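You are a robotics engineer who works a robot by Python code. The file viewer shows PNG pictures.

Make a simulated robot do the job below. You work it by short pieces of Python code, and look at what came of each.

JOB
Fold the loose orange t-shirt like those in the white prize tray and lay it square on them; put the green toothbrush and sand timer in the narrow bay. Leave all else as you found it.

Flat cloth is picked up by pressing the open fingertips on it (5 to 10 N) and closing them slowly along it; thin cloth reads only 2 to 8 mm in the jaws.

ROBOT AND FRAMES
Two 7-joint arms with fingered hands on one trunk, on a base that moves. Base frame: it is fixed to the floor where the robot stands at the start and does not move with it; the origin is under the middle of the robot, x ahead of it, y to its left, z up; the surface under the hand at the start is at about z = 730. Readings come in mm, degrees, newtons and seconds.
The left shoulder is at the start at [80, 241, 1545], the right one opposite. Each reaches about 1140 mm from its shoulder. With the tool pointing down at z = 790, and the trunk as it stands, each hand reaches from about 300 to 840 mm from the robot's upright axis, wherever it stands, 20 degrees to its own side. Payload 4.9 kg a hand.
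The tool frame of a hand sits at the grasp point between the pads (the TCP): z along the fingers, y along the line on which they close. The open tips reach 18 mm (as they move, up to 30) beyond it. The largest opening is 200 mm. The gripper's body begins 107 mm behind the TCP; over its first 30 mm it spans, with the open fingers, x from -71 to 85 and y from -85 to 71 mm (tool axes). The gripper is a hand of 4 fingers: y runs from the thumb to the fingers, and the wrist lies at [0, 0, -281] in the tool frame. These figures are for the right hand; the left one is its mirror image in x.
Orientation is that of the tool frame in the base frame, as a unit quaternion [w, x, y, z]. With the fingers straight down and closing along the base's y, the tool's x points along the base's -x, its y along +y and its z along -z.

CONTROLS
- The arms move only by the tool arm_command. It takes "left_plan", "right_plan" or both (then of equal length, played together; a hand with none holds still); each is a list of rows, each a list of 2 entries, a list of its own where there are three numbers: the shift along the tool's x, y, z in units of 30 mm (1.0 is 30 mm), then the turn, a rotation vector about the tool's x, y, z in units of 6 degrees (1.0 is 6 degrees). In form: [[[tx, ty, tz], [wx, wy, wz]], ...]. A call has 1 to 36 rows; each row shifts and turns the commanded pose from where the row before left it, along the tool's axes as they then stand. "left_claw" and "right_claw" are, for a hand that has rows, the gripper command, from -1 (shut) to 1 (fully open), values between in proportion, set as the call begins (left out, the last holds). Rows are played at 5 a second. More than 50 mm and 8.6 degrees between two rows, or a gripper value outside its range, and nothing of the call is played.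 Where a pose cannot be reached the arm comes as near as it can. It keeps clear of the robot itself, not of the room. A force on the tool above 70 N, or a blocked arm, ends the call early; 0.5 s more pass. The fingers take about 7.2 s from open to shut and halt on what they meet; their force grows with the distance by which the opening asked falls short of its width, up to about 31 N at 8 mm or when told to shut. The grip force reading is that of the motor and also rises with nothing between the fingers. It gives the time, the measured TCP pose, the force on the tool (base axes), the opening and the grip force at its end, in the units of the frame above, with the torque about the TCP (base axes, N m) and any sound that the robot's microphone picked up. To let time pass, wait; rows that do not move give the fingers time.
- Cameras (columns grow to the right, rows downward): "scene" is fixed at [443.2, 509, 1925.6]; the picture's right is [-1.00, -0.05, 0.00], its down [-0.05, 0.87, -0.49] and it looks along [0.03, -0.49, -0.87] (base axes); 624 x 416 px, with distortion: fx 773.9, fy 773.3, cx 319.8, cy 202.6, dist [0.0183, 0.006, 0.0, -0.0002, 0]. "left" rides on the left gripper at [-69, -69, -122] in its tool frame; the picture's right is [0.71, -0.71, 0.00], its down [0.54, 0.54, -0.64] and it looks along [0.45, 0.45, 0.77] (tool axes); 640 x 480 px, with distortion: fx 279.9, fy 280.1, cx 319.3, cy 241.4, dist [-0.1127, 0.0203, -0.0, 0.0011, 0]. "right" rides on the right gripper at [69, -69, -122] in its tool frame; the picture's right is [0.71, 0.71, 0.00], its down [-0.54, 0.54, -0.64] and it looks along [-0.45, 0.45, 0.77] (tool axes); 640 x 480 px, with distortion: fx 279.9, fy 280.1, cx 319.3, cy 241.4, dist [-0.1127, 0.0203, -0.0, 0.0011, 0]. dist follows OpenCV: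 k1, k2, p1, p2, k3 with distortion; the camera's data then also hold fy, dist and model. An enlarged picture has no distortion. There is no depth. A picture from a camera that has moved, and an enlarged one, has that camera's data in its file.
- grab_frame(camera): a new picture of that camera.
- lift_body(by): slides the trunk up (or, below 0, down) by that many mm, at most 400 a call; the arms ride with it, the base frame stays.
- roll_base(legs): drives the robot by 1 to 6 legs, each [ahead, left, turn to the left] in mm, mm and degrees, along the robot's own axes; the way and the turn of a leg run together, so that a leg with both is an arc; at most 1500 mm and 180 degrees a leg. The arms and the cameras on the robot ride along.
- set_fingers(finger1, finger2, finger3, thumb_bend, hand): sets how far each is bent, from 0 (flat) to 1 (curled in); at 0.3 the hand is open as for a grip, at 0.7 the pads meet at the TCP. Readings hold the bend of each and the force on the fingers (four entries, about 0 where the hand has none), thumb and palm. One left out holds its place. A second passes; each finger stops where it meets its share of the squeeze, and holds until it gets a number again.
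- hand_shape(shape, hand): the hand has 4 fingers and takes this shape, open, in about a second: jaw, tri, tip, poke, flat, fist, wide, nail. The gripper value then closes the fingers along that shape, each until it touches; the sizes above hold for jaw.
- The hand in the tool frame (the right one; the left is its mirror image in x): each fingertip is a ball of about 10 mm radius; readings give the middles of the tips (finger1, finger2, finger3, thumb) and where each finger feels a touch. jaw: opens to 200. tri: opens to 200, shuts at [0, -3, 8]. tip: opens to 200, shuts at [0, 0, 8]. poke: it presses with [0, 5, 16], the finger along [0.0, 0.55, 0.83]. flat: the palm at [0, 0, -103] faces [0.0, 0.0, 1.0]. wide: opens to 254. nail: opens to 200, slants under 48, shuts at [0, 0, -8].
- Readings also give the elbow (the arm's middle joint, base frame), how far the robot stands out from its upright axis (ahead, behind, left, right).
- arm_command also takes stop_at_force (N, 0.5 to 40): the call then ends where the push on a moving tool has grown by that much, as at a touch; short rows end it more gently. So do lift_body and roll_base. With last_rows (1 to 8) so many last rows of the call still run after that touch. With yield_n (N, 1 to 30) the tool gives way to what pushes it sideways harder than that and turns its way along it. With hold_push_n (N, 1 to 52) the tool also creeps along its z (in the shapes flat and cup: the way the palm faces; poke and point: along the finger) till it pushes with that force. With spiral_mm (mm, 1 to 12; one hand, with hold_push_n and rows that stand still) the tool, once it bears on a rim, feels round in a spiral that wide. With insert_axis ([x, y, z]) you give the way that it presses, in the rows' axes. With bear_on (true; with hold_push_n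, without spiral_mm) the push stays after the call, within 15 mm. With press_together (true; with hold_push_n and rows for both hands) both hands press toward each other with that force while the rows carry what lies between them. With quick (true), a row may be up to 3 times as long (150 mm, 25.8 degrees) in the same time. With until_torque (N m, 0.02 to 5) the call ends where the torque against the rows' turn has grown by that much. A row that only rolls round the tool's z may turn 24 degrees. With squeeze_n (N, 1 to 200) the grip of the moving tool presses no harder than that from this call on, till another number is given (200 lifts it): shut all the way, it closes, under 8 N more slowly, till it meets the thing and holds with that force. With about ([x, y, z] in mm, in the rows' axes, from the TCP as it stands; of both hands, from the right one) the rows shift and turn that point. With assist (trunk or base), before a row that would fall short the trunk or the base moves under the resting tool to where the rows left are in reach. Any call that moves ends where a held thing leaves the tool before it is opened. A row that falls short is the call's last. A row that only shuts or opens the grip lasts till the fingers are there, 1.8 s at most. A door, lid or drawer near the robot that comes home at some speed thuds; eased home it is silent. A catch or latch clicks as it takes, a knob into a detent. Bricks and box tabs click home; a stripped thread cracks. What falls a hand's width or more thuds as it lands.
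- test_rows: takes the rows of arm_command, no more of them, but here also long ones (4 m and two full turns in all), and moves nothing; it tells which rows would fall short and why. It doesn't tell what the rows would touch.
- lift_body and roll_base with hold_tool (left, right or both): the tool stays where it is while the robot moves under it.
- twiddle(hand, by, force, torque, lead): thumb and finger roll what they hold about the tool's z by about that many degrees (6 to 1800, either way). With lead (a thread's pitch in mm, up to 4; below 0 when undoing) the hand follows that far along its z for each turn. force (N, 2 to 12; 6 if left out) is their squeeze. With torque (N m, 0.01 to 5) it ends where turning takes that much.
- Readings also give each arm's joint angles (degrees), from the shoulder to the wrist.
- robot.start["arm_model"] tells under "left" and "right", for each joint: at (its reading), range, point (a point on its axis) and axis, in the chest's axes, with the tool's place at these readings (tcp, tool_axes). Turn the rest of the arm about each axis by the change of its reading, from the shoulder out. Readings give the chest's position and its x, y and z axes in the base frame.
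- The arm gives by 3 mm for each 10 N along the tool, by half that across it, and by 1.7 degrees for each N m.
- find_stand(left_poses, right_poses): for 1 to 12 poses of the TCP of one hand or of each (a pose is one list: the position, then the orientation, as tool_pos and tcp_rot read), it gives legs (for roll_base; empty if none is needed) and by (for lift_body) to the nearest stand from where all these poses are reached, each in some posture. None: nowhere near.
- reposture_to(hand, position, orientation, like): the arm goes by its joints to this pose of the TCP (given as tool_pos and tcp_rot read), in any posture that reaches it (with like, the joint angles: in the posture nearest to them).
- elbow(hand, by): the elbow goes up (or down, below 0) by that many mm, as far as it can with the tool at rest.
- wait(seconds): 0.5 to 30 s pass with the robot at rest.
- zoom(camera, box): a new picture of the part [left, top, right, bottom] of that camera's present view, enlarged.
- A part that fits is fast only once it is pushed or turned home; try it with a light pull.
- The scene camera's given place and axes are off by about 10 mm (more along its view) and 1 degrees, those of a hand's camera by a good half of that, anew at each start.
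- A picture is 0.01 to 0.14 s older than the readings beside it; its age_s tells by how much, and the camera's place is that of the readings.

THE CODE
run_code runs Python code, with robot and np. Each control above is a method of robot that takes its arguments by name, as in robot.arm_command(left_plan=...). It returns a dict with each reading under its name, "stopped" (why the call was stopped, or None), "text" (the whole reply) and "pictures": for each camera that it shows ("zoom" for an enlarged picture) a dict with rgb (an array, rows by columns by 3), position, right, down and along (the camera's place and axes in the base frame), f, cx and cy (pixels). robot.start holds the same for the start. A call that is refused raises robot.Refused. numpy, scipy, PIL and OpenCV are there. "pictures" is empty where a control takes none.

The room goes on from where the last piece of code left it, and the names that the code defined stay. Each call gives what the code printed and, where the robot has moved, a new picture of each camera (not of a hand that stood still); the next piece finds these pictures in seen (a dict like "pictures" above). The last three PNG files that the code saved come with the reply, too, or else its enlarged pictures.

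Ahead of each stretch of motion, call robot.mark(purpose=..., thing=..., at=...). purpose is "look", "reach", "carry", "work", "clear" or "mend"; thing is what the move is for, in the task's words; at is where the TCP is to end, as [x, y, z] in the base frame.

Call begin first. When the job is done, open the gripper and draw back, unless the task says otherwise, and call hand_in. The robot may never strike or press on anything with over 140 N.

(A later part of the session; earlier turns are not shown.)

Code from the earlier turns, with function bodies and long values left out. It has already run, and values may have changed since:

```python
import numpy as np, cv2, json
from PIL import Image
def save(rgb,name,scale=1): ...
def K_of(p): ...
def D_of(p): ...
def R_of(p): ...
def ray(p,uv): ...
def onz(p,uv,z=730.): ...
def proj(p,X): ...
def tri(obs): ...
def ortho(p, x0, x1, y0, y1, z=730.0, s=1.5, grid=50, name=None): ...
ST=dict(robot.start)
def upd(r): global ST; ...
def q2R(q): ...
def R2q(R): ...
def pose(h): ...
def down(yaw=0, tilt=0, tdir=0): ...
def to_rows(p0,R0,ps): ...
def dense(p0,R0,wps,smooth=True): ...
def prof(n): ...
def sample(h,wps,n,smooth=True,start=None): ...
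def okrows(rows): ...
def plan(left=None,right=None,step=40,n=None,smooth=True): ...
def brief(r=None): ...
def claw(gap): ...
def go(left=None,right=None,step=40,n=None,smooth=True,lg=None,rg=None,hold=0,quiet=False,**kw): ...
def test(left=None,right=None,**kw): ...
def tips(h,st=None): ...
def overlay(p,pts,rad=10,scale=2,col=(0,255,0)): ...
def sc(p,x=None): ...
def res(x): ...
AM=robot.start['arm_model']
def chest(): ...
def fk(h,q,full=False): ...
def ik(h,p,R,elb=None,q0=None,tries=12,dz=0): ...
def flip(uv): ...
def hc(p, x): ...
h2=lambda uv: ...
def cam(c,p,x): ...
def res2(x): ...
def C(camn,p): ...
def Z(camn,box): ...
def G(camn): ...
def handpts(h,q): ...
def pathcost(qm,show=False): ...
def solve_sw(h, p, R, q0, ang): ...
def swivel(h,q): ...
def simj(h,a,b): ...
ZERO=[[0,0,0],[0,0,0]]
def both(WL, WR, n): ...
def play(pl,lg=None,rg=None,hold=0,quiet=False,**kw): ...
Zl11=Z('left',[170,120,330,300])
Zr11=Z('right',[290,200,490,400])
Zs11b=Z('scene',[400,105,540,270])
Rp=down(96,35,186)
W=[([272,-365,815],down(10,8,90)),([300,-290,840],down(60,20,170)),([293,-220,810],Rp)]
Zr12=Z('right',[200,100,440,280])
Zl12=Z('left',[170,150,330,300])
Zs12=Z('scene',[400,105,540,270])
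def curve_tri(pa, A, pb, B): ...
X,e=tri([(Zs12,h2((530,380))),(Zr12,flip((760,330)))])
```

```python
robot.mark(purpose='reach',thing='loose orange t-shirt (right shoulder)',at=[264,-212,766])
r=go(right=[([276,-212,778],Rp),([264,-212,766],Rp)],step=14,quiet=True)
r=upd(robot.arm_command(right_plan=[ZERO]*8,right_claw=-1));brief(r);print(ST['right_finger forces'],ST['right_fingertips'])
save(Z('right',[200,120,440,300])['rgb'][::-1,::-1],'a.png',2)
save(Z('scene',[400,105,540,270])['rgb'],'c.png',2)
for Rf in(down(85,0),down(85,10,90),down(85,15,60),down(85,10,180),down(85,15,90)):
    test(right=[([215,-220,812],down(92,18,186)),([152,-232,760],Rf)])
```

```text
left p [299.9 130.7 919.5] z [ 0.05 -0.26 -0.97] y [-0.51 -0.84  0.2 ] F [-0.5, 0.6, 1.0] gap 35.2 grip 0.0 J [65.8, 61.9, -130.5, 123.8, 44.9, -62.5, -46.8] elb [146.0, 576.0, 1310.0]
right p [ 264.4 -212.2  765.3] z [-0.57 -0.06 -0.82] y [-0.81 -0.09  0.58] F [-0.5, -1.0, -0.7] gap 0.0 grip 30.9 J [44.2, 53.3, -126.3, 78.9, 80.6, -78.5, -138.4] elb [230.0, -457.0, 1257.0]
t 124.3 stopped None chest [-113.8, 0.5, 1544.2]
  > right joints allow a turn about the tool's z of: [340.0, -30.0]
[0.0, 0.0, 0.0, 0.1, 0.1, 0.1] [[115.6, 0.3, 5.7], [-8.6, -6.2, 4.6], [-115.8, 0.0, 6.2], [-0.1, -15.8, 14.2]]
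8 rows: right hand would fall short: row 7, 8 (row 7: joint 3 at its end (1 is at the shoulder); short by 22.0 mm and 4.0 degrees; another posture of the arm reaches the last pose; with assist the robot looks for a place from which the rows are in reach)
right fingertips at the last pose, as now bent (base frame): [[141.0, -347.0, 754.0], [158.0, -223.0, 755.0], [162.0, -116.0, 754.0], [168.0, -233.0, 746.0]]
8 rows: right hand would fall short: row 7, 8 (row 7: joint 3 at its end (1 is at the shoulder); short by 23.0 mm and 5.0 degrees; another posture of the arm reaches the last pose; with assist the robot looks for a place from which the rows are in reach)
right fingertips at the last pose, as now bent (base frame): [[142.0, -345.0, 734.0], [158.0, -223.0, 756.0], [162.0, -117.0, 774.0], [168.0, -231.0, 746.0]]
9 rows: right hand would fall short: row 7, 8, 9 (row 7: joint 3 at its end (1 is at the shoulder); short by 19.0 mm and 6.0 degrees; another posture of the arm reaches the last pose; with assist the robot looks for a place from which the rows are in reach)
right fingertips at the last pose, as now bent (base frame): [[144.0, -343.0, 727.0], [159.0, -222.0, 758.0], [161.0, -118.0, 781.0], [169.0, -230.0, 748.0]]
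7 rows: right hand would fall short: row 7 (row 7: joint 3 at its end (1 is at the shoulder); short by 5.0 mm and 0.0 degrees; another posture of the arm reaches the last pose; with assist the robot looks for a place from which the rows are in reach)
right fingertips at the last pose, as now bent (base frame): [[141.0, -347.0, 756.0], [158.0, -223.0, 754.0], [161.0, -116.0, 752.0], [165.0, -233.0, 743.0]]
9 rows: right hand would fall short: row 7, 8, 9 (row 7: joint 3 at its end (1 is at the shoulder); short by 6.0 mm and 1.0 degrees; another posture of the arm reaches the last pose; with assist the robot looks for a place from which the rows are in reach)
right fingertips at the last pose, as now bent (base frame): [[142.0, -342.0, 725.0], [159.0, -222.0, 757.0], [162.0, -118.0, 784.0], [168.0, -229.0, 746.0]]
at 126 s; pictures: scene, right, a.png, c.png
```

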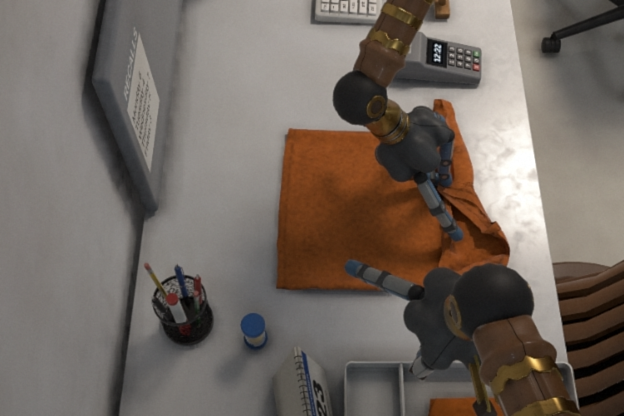

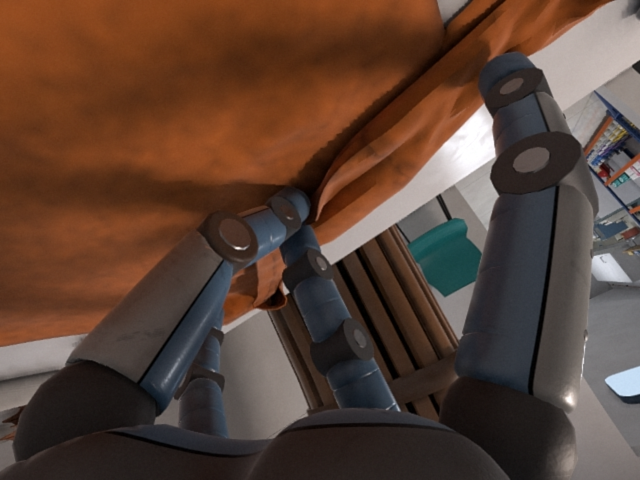

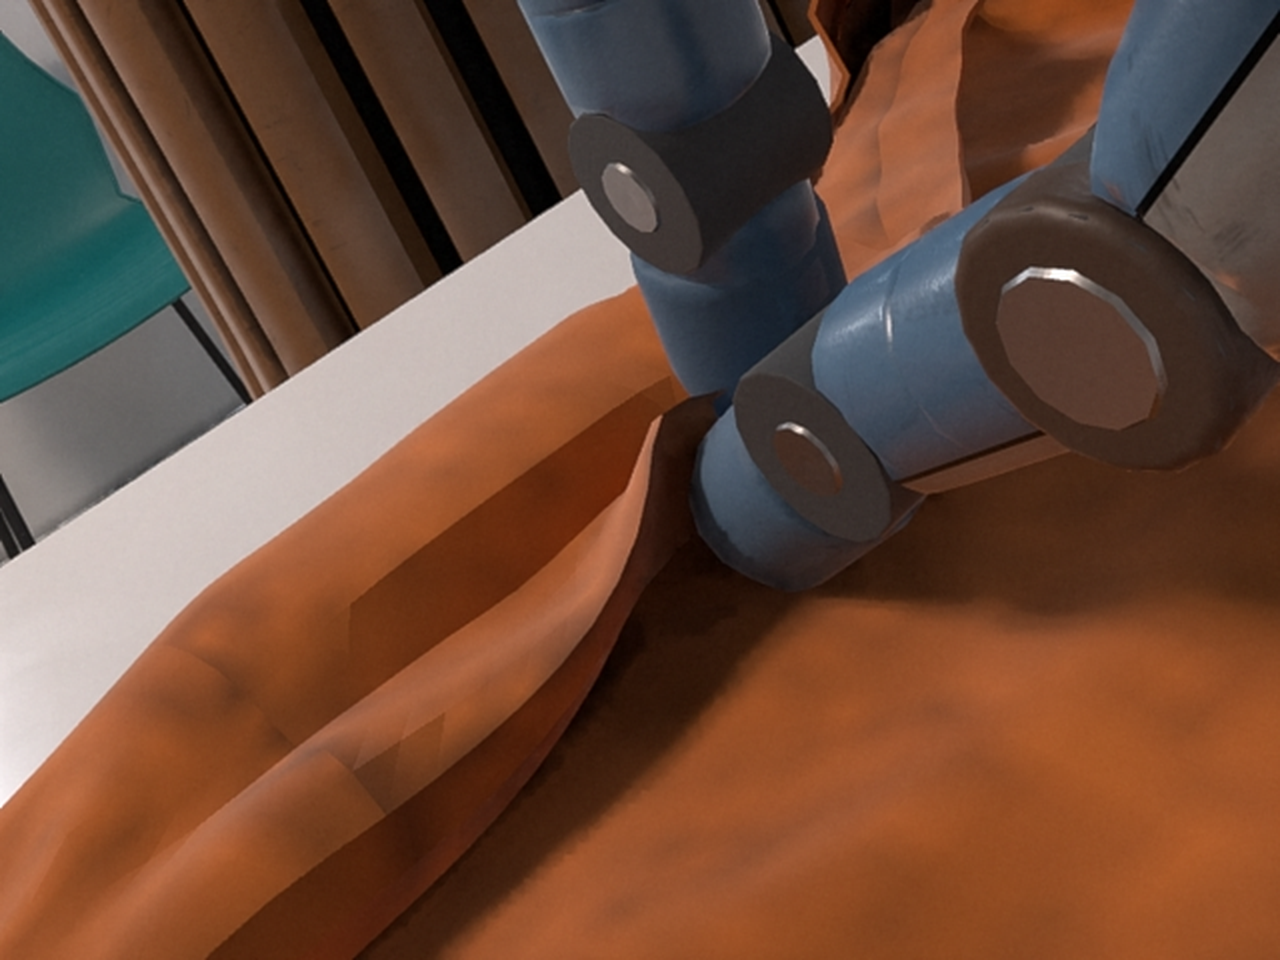

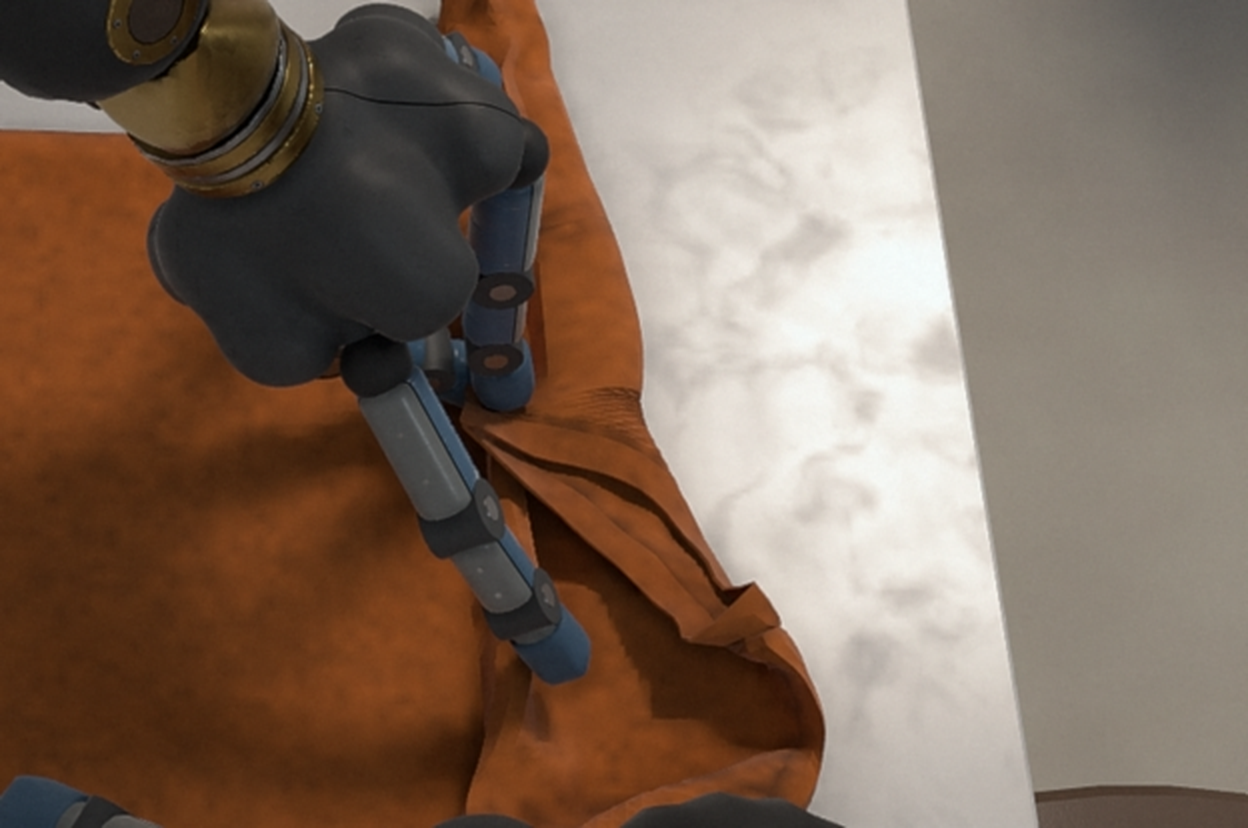

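```python
def scan(h,p,R,dz=0,dx=0,dy=0,angs=(20,40,60,80)):
    lo,hi=np.array(AM[h]['range']).T;o=[]
    for a in angs:
        best=None
        for j7 in(-100,0,100):
            q,e=solve_sw(h,np.array(p,float)-[dx,dy,dz],R,np.array([55,45,-105,100,45,-80,j7.__float__()]),a)
            q=(q+180)%360-180
            m=min((q-lo).min(),(hi-q).min()) if e<2 else -99
            if best is None or m>best[0]: best=(m,q)
            if e<2: break
        o.append((a,round(best[0]),int(np.argmin(np.minimum(best[1]-lo,hi-best[1])))+1))
    return o
for dz in(0,-100,-170):
    print('dz',dz)
    for h,p,R in[('right',[150,-232,760],down(85)),('left',[175,-20,760],down(180)),('left',[550,-135,755],down(180)),('right',[250,80,755],down(0)),('right',[550,-165,755],down(0)),('left',[250,-390,755],down(180)),('left',[550,-310,755],down(180,15,-20)),('right',[550,10,755],down(0,15,20))]:
        print(' ',h,p,scan(h,p,R,dz))
```

```text
dz 0
  right [150, -232, 760] [(20, -42, 1), (40, -16, 1), (60, -8, 3), (80, -7, 3)]
  left [175, -20, 760] [(20, 2, 3), (40, 14, 3), (60, 15, 3), (80, 12, 3)]
  left [550, -135, 755] [(20, 9, 4), (40, 9, 4), (60, 9, 4), (80, 9, 4)]
  right [250, 80, 755] [(20, 29, 6), (40, 34, 6), (60, 30, 3), (80, 23, 3)]
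  right [550, -165, 755] [(20, 35, 6), (40, 39, 6), (60, 46, 6), (80, 42, 3)]
  left [250, -390, 755] [(20, 18, 4), (40, 18, 4), (60, 18, 4), (80, 18, 4)]
  left [550, -310, 755] [(20, -99, 4), (40, -99, 4), (60, -99, 4), (80, -99, 4)]
  right [550, 10, 755] [(20, 49, 6), (40, 52, 6), (60, 54, 3), (80, 39, 3)]
dz -100
  right [150, -232, 760] [(20, -41, 1), (40, -16, 1), (60, -5, 3), (80, -4, 3)]
  left [175, -20, 760] [(20, 5, 3), (40, 17, 3), (60, 19, 3), (80, 15, 3)]
  left [550, -135, 755] [(20, 30, 6), (40, 34, 6), (60, 40, 6), (80, 47, 6)]
  right [250, 80, 755] [(20, 16, 6), (40, 22, 6), (60, 31, 6), (80, 25, 3)]
  right [550, -165, 755] [(20, 21, 6), (40, 26, 6), (60, 34, 6), (80, 41, 3)]
  left [250, -390, 755] [(20, 29, 6), (40, 33, 6), (60, 39, 6), (80, 47, 6)]
  left [550, -310, 755] [(20, 29, 4), (40, 29, 4), (60, 29, 4), (80, 29, 4)]
  right [550, 10, 755] [(20, 35, 6), (40, 39, 6), (60, 46, 6), (80, 39, 3)]
dz -170
  right [150, -232, 760] [(20, -40, 1), (40, -14, 1), (60, -1, 3), (80, 0, 3)]
  left [175, -20, 760] [(20, 6, 6), (40, 13, 6), (60, 23, 4), (80, 20, 3)]
  left [550, -135, 755] [(20, 20, 6), (40, 25, 6), (60, 32, 6), (80, 41, 6)]
  right [250, 80, 755] [(20, 6, 6), (40, 13, 6), (60, 24, 6), (80, 29, 3)]
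  right [550, -165, 755] [(20, 12, 6), (40, 18, 6), (60, 27, 6), (80, 39, 6)]
  left [250, -390, 755] [(20, 19, 6), (40, 24, 6), (60, 32, 6), (80, 41, 6)]
  left [550, -310, 755] [(20, 39, 6), (40, 41, 6), (60, 46, 4), (80, 46, 4)]
  right [550, 10, 755] [(20, 26, 6), (40, 31, 6), (60, 38, 6), (80, 41, 3)]
at 126 s; pictures: none, as the robot has not moved
```

```python
for dx,dy,dz in((-30,-150,-60),(-50,-150,-100)):
    print('d',dx,dy,dz)
    for h,p,R in[('right',[150,-232,760],down(85,12,0)),('left',[175,-20,760],down(180)),('left',[550,-135,755],down(180)),('left',[550,10,755],down(180)),('right',[250,80,755],down(0)),('right',[550,-165,755],down(0)),('right',[550,-310,755],down(0)),('left',[250,-390,755],down(180)),('right',[160,-230,755],down(0,15,90))]:
        print(' ',h,p,scan(h,p,R,dz,dx,dy,angs=(30,55,80)))
print(scan('left',pose('left')[0],pose('left')[1],-60,-30,-150,angs=(55,80,95)))
```

```text
d -30 -150 -60
  right [150, -232, 760] [(30, -10, 3), (55, -2, 3), (80, -1, 3)]
  left [175, -20, 760] [(30, -3, 3), (55, 5, 3), (80, 5, 3)]
  left [550, -135, 755] [(30, 33, 6), (55, 40, 6), (80, 48, 3)]
  left [550, 10, 755] [(30, 30, 6), (55, 38, 6), (80, 44, 3)]
  right [250, 80, 755] [(30, 27, 6), (55, 35, 6), (80, 38, 3)]
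  right [550, -165, 755] [(30, 33, 6), (55, 40, 6), (80, 48, 3)]
  right [550, -310, 755] [(30, 30, 6), (55, 38, 6), (80, 44, 3)]
  left [250, -390, 755] [(30, 27, 6), (55, 36, 6), (80, 39, 3)]
  right [160, -230, 755] [(30, -7, 3), (55, 1, 3), (80, 1, 3)]
d -50 -150 -100
  right [150, -232, 760] [(30, -6, 3), (55, 2, 3), (80, 3, 3)]
  left [175, -20, 760] [(30, 2, 3), (55, 10, 3), (80, 9, 3)]
  left [550, -135, 755] [(30, 29, 6), (55, 36, 6), (80, 47, 6)]
  left [550, 10, 755] [(30, 26, 6), (55, 34, 6), (80, 46, 6)]
  right [250, 80, 755] [(30, 22, 6), (55, 31, 6), (80, 40, 3)]
  right [550, -165, 755] [(30, 29, 6), (55, 36, 6), (80, 47, 6)]
  right [550, -310, 755] [(30, 26, 6), (55, 34, 6), (80, 46, 6)]
  left [250, -390, 755] [(30, 23, 6), (55, 32, 6), (80, 41, 3)]
  right [160, -230, 755] [(30, -3, 3), (55, 6, 3), (80, 6, 3)]
[(55, 9, 1), (80, 21, 1), (95, 21, 3)]
at 126 s; pictures: none, as the robot has not moved
```

```python
dx,dy,dz=-90,-150,-100
for h,p,R in[('right',[150,-232,760],down(85,12,0)),('left',[175,-20,760],down(180)),('left',[550,10,755],down(180)),('right',[250,80,755],down(0)),('right',[550,-310,755],down(0))]:
    print(' ',h,p,scan(h,p,R,dz,dx,dy,angs=(30,55,80)))
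robot.mark(purpose='work',thing='loose orange t-shirt (turn the right shoulder open)',at=[150,-232,760])
r=upd(robot.roll_base(legs=[[dx,dy,0]],hold_tool='both'));brief(r);print(ST['robot x, y, heading'])
if not r['stopped']:
    r=upd(robot.lift_body(by=dz,hold_tool='both'));brief(r)
W=[([250,-214,790],down(95,30,186)),([205,-222,812],down(90,10,186)),([165,-230,785],down(82,8,-8)),([148,-233,762],down(78,14,-12))]
test(right=W);print(ST['right_fingertips'])
```

```text
right [150, -232, 760] [(30, -1, 3), (55, 8, 3), (80, 7, 3)]
  left [175, -20, 760] [(30, 10, 3), (55, 17, 3), (80, 14, 3)]
  left [550, 10, 755] [(30, 30, 6), (55, 37, 6), (80, 47, 6)]
  right [250, 80, 755] [(30, 24, 6), (55, 32, 6), (80, 42, 3)]
  right [550, -310, 755] [(30, 30, 6), (55, 37, 6), (80, 47, 6)]
left p [302.8 133.7 919.2] z [ 0.05 -0.26 -0.96] y [-0.51 -0.84  0.2 ] F [0.7, -0.7, 0.1] gap 35.2 grip 0.1 J [70.4, 73.2, -127.2, 111.5, 65.9, -50.8, -70.3] elb [45.0, 478.0, 1391.0]
right p [ 267.4 -209.5  765.7] z [-0.57 -0.06 -0.82] y [-0.81 -0.09  0.57] F [-0.3, -1.2, -0.6] gap 0.0 grip 31.4 J [16.2, 50.1, -108.6, 55.7, 87.5, -81.0, -140.8] elb [206.0, -444.0, 1247.0]
t 129.5 stopped None chest [-199.9, -146.0, 1544.5]
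[-207.4, -147.6, 0.3]
left p [303.2 133.9 919.8] z [ 0.05 -0.26 -0.97] y [-0.51 -0.84  0.2 ] F [-0.7, -0.2, -1.0] gap 35.2 grip 0.0 J [72.2, 80.8, -120.7, 121.0, 72.1, -55.7, -67.4] elb [41.0, 499.0, 1354.0]
right p [ 267.2 -209.6  766. ] z [-0.57 -0.06 -0.82] y [-0.81 -0.09  0.57] F [-1.0, -1.7, -0.5] gap 0.0 grip 30.7 J [24.3, 56.5, -109.4, 74.4, 88.3, -86.8, -130.5] elb [223.0, -504.0, 1189.0]
t 131.8 stopped None chest [-200.3, -146.2, 1446.6]
10 rows: every row is in reach
right fingertips at the last pose, as now bent (base frame): [[125.0, -347.0, 756.0], [158.0, -224.0, 759.0], [173.0, -120.0, 756.0], [164.0, -237.0, 752.0]]
[[115.6, 0.3, 5.7], [-11.5, -7.3, 4.5], [-115.8, 0.0, 6.2], [0.6, -13.7, 13.4]]
at 132 s; pictures: scene, left
```

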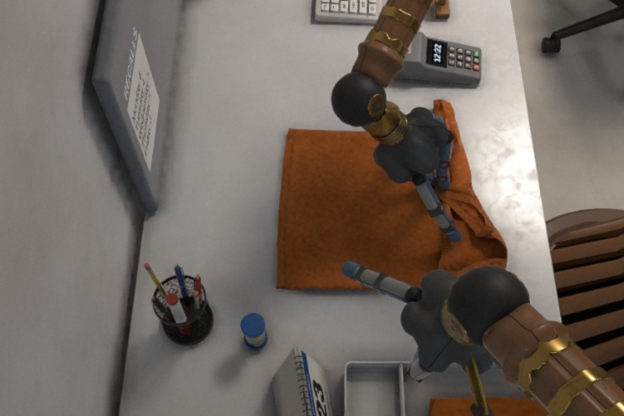

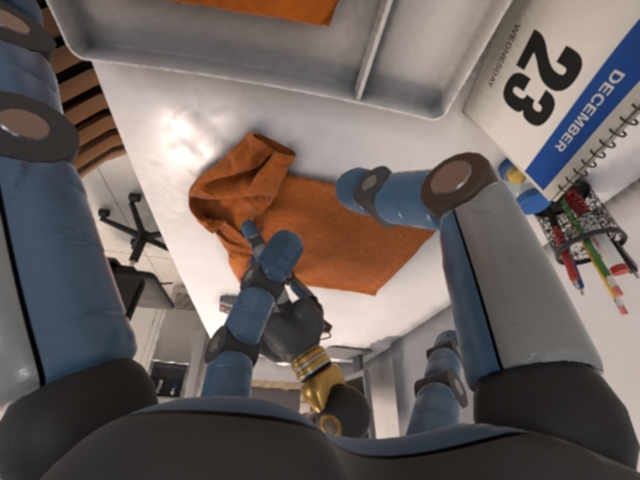

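```python
r=go(right=W,step=18)
Zs13=Z('scene',[380,90,560,290]);save(Zs13['rgb'],'a.png',2)
Zl13=Z('left',[150,110,330,300]);save(Zl13['rgb'][::-1,::-1],'b.png',2)
```

```text
left p [303.2 133.7 919.4] z [ 0.05 -0.26 -0.96] y [-0.51 -0.84  0.2 ] F [-1.0, 0.0, -0.1] gap 35.2 grip 0.1 J [72.1, 80.9, -120.6, 121.0, 72.4, -55.8, -67.6] elb [42.0, 499.0, 1353.0]
right p [ 147.5 -233.1  761.8] z [ 0.24 -0.05 -0.97] y [-0.95  0.21 -0.24] F [0.6, -1.9, 1.5] gap 0.0 grip 30.6 J [45.5, 53.8, -140.3, 122.5, 18.6, -83.7, -64.5] elb [133.0, -614.0, 1154.0]
t 136.2 stopped None chest [-201.5, -146.7, 1444.2]
  > right joints allow a turn about the tool's z of: [270.0, -130.0]
at 137 s; pictures: scene, right, a.png, b.png
```

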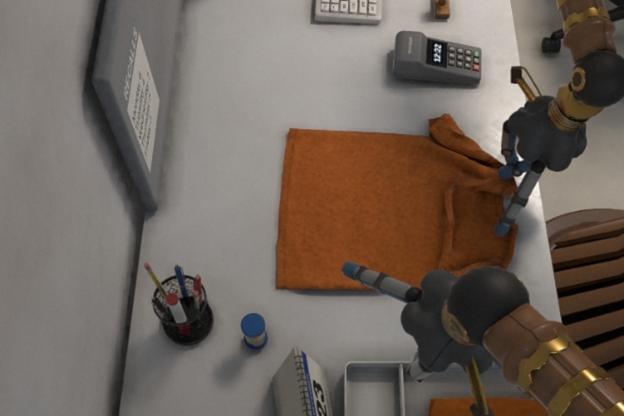

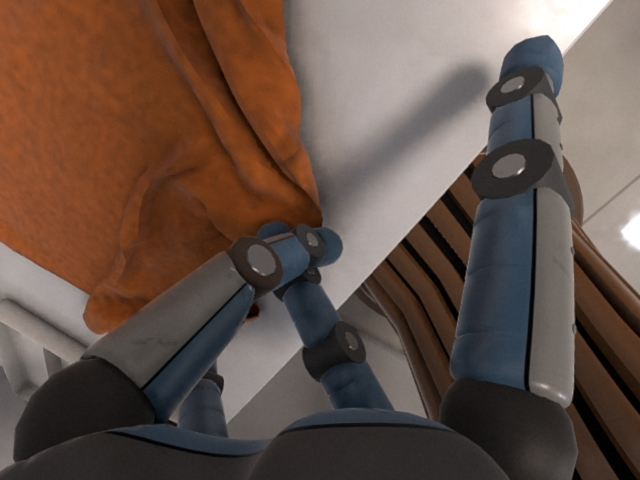

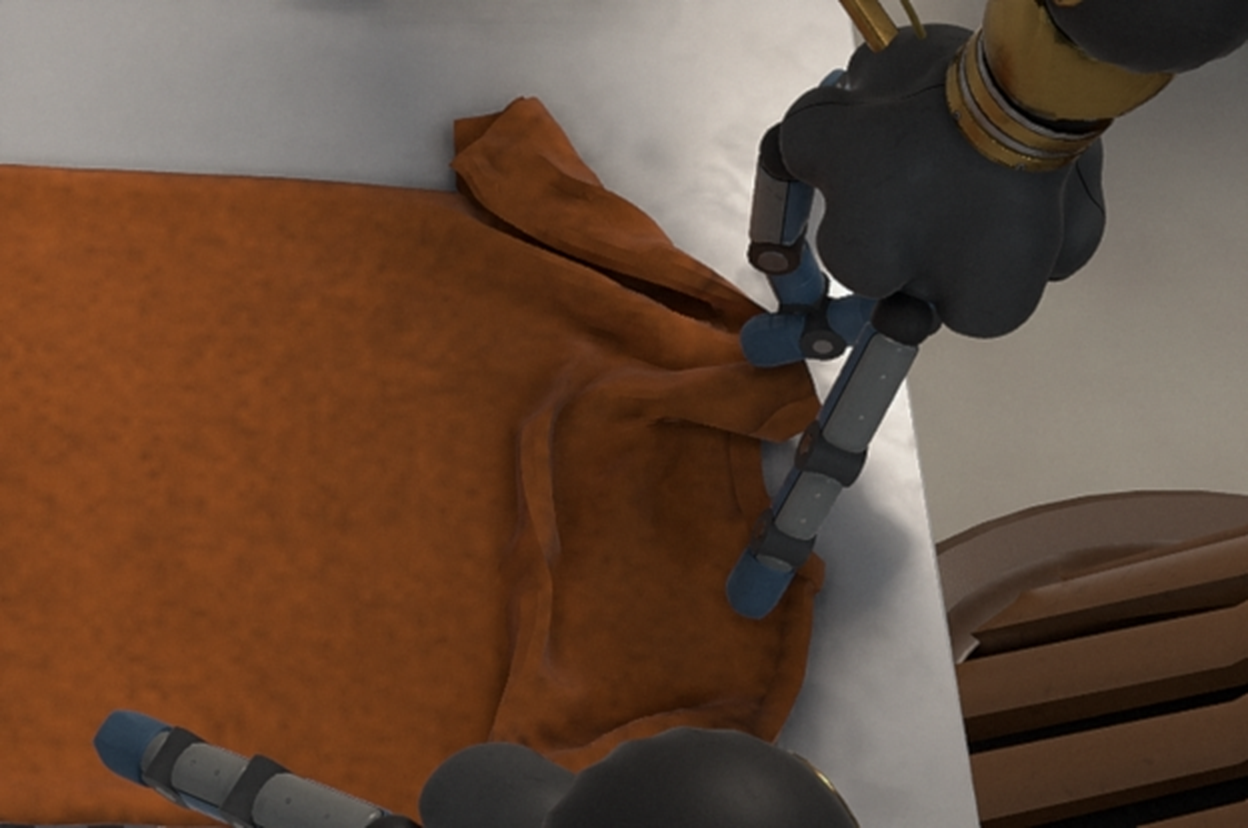

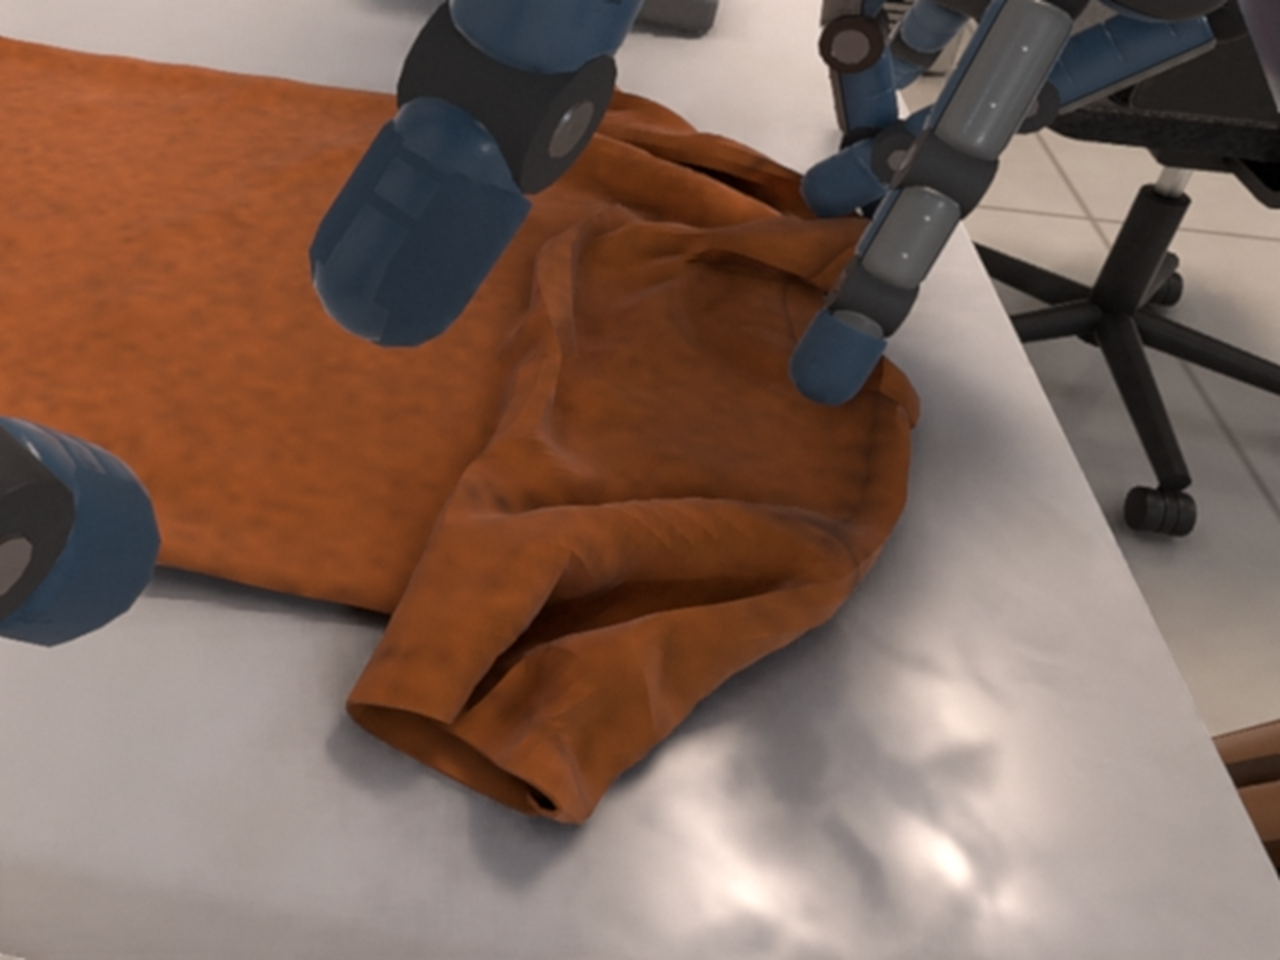

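```python
print(ST['right_fingertips'])
robot.mark(purpose='clear',thing='loose orange t-shirt (right shoulder)',at=[215,-345,860])
r=go(right=[([143,-234,775],down(78,14,-12))],n=4,hold=4,rg=36,quiet=True,squeeze_n=14);print(ST['right_fingertips'],ST['right_finger_gap'])
r=go(right=[([145,-245,830],down(70,10,-12)),([215,-345,865],down(20,8,90))],left=[([290,150,930],down(165,25,-80))],step=36)
Zs14=Z('scene',[260,90,540,340]);save(Zs14['rgb'],'a.png',2)
ortho(Zs14,90,600,-420,110,z=736,s=2.2,name='b.png')
print(ST['right_fingertips'])
```

```text
[[126.8, 0.6, 1.7], [-14.7, -16.4, -2.5], [-131.6, 0.3, -2.1], [0.5, 8.5, 2.2]]
[[146.0, -0.2, -12.6], [-0.8, 28.3, 7.8], [-139.8, -0.2, -7.2], [0.8, -27.4, 8.1]] 35.8
left p [290.2 148.7 930.3] z [ 0.08 -0.41 -0.91] y [-0.27 -0.88  0.38] F [0.4, 0.5, 1.6] gap 35.2 grip 0.2 J [81.7, 78.3, -119.6, 120.6, 80.7, -51.8, -67.1] elb [-29.0, 517.0, 1334.0]
right p [ 214.9 -345.5  865.8] z [ 0.    0.14 -0.99] y [-0.34  0.93  0.13] F [-0.1, 0.3, 0.4] gap 35.8 grip 0.0 J [77.6, 55.9, -122.3, 128.3, 48.0, -83.0, -49.3] elb [-15.0, -731.0, 1175.0]
t 143.1 stopped None chest [-202.1, -147.4, 1443.8]
  > left joints allow a turn about the tool's z of: [100.0, -270.0]
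  > right joints allow a turn about the tool's z of: [250.0, -160.0]
[[146.0, -0.2, -12.6], [-0.8, 28.3, 7.8], [-142.7, 0.4, -10.9], [0.8, -27.4, 8.1]]
at 143 s; pictures: scene, right, left, a.png, b.png
```

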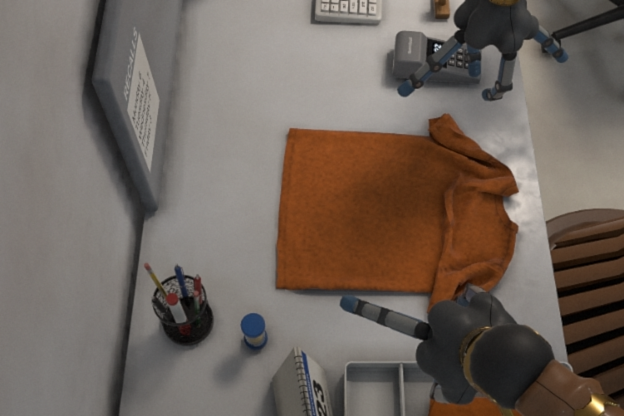

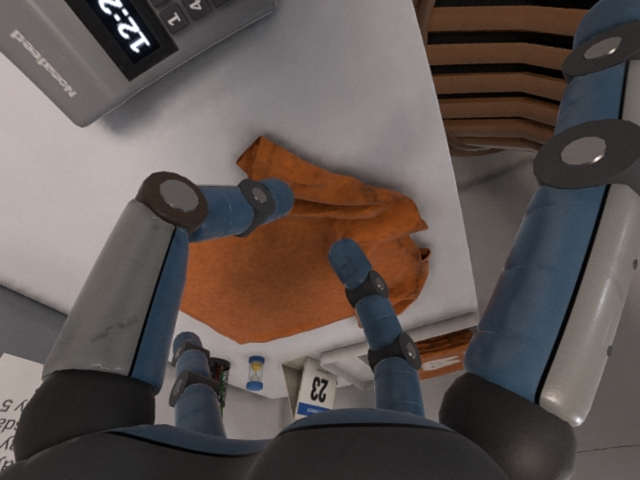

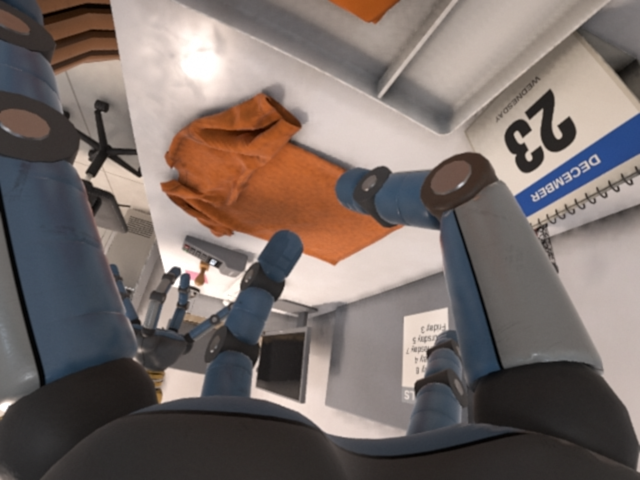

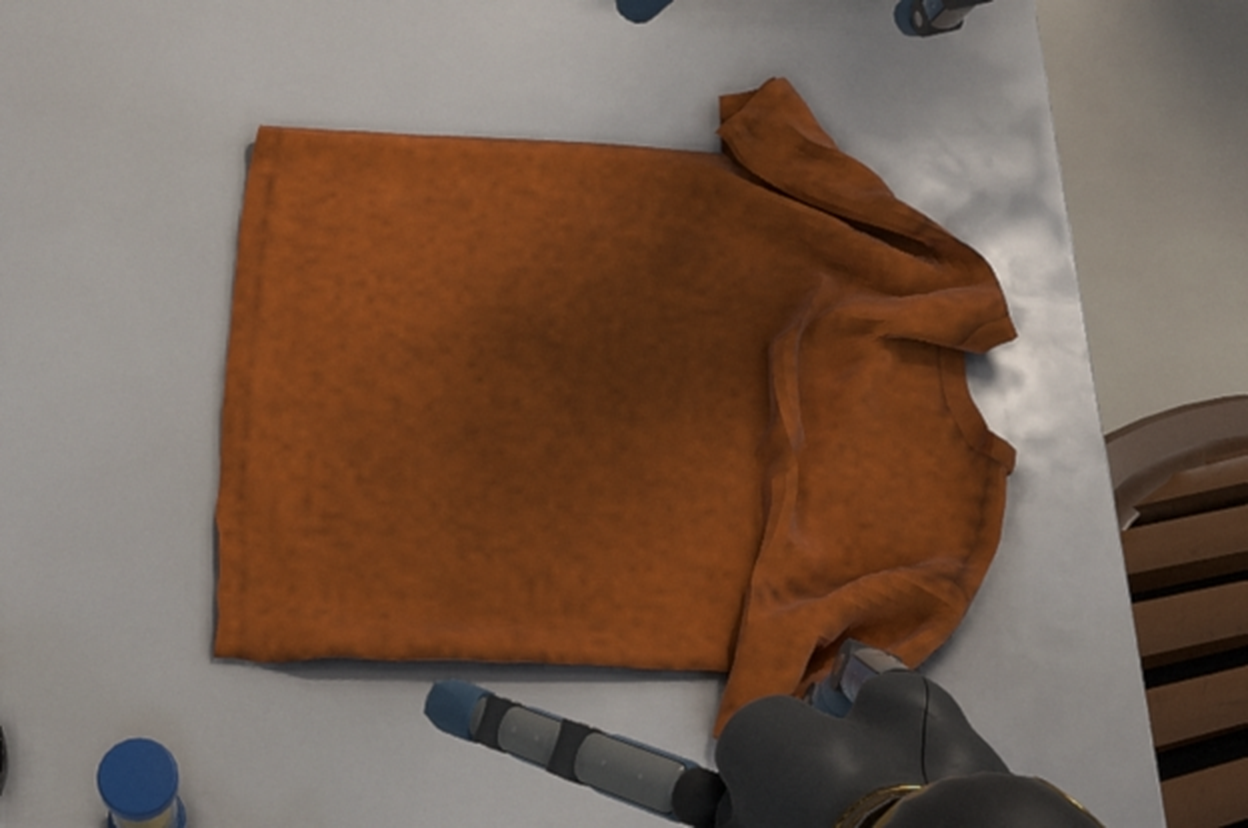

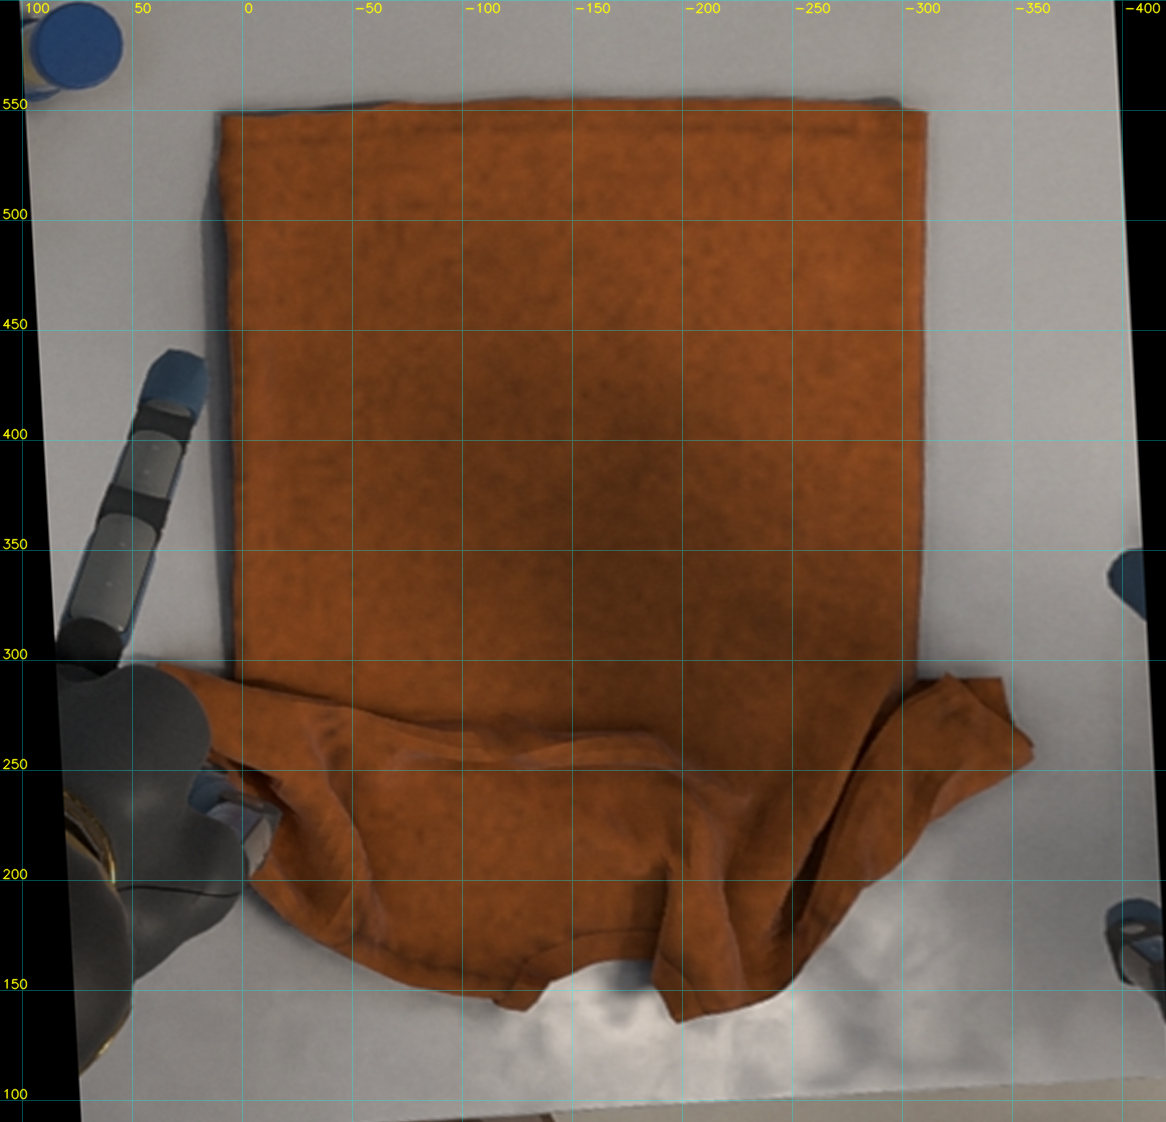

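```python
Zr14=Z('right',[220,110,450,280]);save(Zr14['rgb'][::-1,::-1],'a.png',2)
Zl14=Z('left',[150,80,320,230]);save(Zl14['rgb'][::-1,::-1],'b.png',2)
Zs14b=Z('scene',[410,105,530,205]);save(Zs14b['rgb'],'c.png',2)
```

```text
at 143 s; pictures: a.png, b.png, c.png
```

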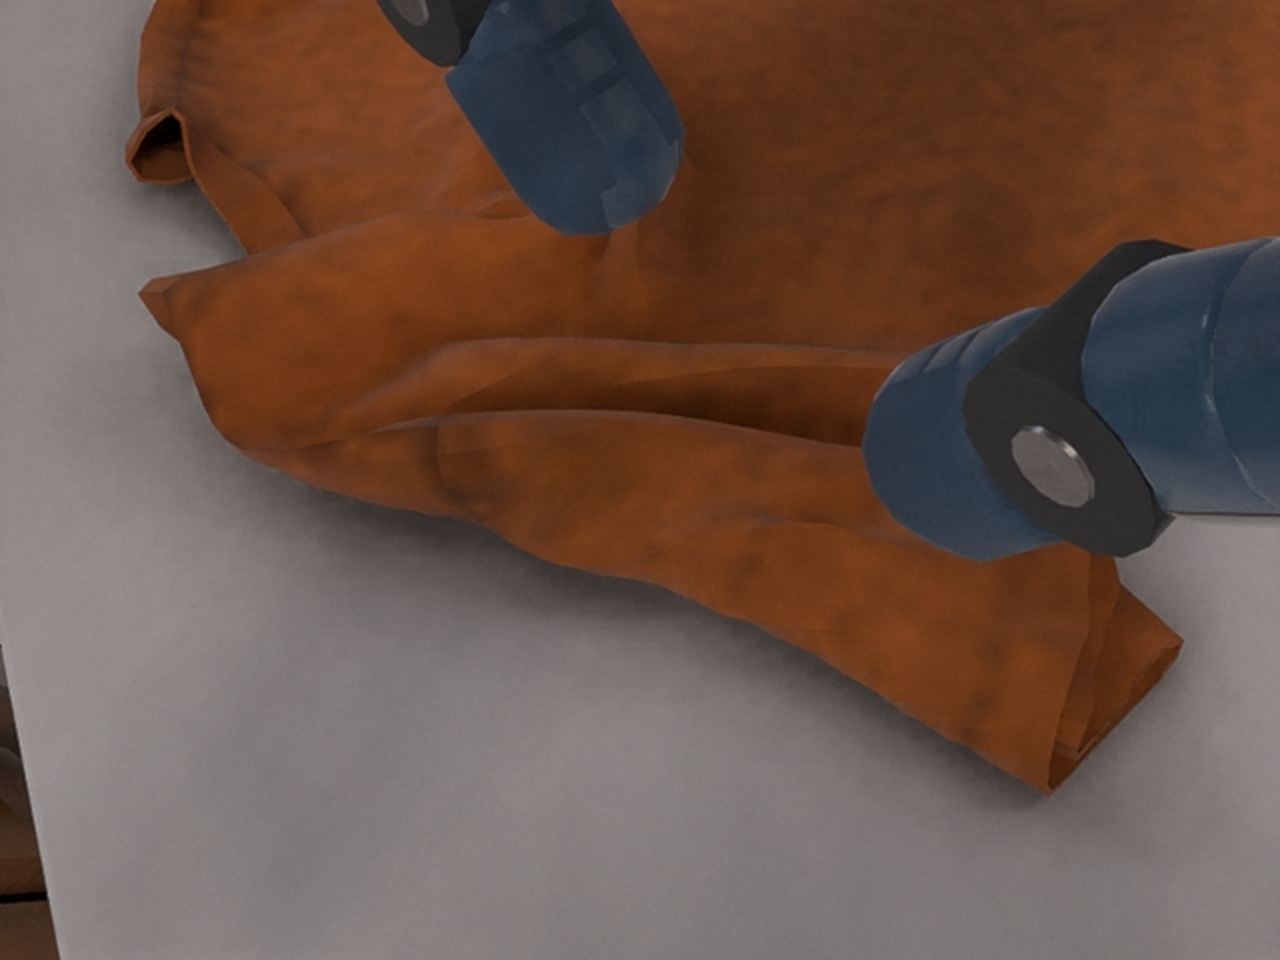

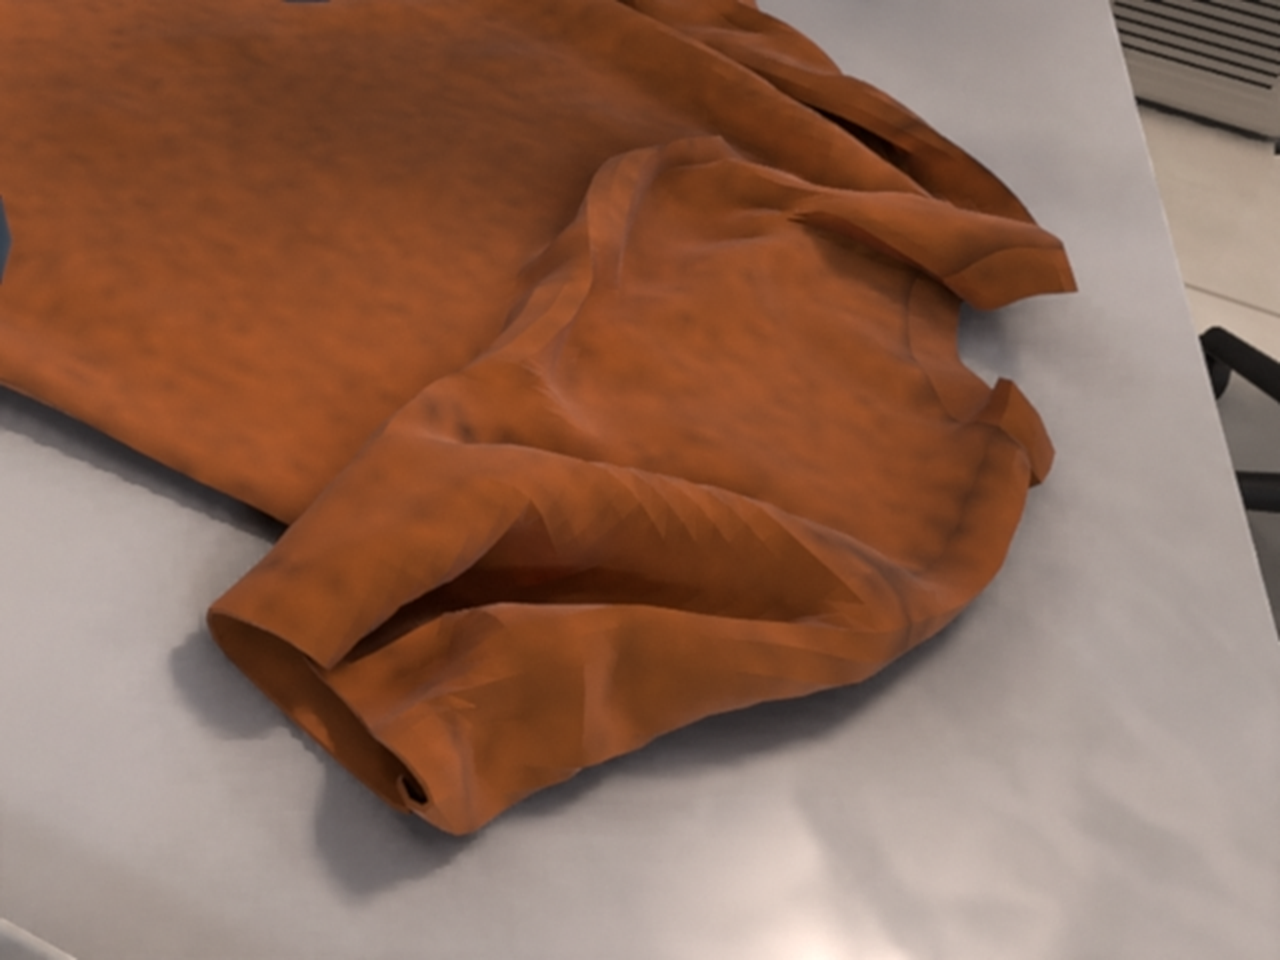

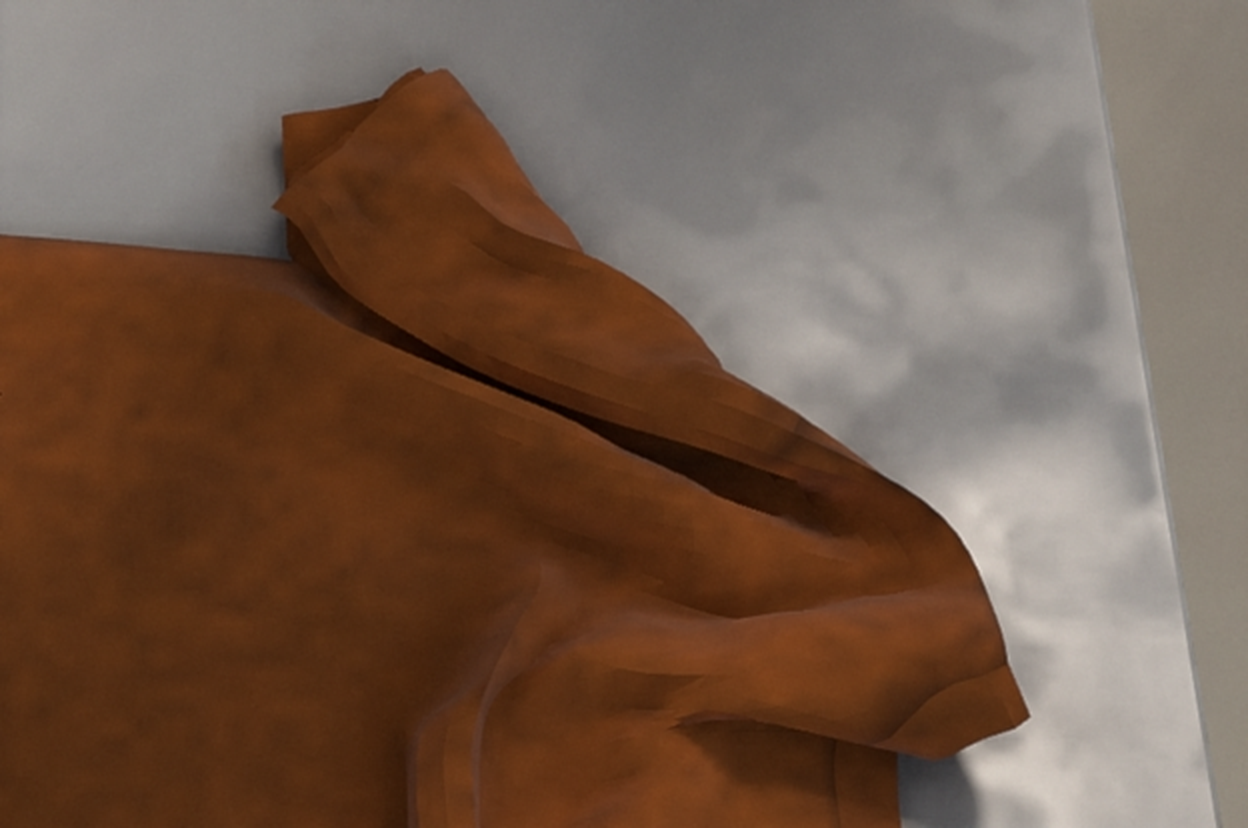

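```python
for dz in(0,60,120):
    print('dz',dz)
    for h,p,R in[('left',[150,-15,1200],down(180,30,-90)),('left',[150,-15,1200],down(180,45,-90)),('left',[150,-15,1200],down(180,60,-90)),('left',[535,-5,752],down(180)),('left',[535,-5,752],down(180,12,0)),('left',[580,-15,760],down(180,20,-60)),('left',[580,-15,760],down(135,20,-45))]:
        print(' ',h,p,R.apply([0,0,1]).round(2),scan(h,p,R,dz,angs=(40,65,90)))
Zs14h=Z('scene',[262,115,322,305])
Zs14h1=Z('scene',[262,255,330,300]);Zs14h2=Z('scene',[270,115,338,160])
a=ortho(Zs14h1,490,580,-70,30,z=734,s=6,grid=10);b=ortho(Zs14h2,490,580,-330,-230,z=734,s=6,grid=10)
Image.fromarray(np.hstack([a,b])).save('a.png')
```

```text
dz 0
  left [150, -15, 1200] [ 0.   -0.5  -0.87] [(40, -6, 4), (65, -6, 4), (90, -6, 4)]
  left [150, -15, 1200] [ 0.   -0.71 -0.71] [(40, -4, 4), (65, -4, 4), (90, -4, 4)]
  left [150, -15, 1200] [ 0.   -0.87 -0.5 ] [(40, 0, 4), (65, 0, 4), (90, 0, 4)]
  left [535, -5, 752] [ 0.  0. -1.] [(40, 31, 6), (65, 40, 6), (90, 41, 3)]
  left [535, -5, 752] [ 0.21 -0.   -0.98] [(40, 38, 6), (65, 47, 6), (90, 36, 3)]
  left [580, -15, 760] [ 0.17 -0.3  -0.94] [(40, 47, 6), (65, 58, 6), (90, 40, 3)]
  left [580, -15, 760] [ 0.24 -0.24 -0.94] [(40, 49, 6), (65, 58, 3), (90, 38, 3)]
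dz 60
  left [150, -15, 1200] [ 0.   -0.5  -0.87] [(40, -5, 4), (65, -5, 4), (90, -5, 4)]
  left [150, -15, 1200] [ 0.   -0.71 -0.71] [(40, -2, 4), (65, -2, 4), (90, -2, 4)]
  left [150, -15, 1200] [ 0.   -0.87 -0.5 ] [(40, -6, 1), (65, 3, 1), (90, 4, 4)]
  left [535, -5, 752] [ 0.  0. -1.] [(40, 40, 6), (65, 46, 4), (90, 42, 3)]
  left [535, -5, 752] [ 0.21 -0.   -0.98] [(40, 46, 6), (65, 53, 6), (90, 36, 3)]
  left [580, -15, 760] [ 0.17 -0.3  -0.94] [(40, 47, 4), (65, 47, 4), (90, 41, 3)]
  left [580, -15, 760] [ 0.24 -0.24 -0.94] [(40, 53, 4), (65, 53, 4), (90, 39, 3)]
dz 120
  left [150, -15, 1200] [ 0.   -0.5  -0.87] [(40, -3, 4), (65, -3, 4), (90, -3, 4)]
  left [150, -15, 1200] [ 0.   -0.71 -0.71] [(40, -2, 1), (65, 2, 4), (90, 2, 4)]
  left [150, -15, 1200] [ 0.   -0.87 -0.5 ] [(40, -14, 1), (65, 0, 1), (90, 8, 4)]
  left [535, -5, 752] [ 0.  0. -1.] [(40, 25, 4), (65, 25, 4), (90, 25, 4)]
  left [535, -5, 752] [ 0.21 -0.   -0.98] [(40, 48, 4), (65, 48, 4), (90, 37, 3)]
  left [580, -15, 760] [ 0.17 -0.3  -0.94] [(40, 27, 4), (65, 27, 4), (90, 27, 4)]
  left [580, -15, 760] [ 0.24 -0.24 -0.94] [(40, 37, 4), (65, 37, 4), (90, 37, 4)]
at 143 s; pictures: a.png
```

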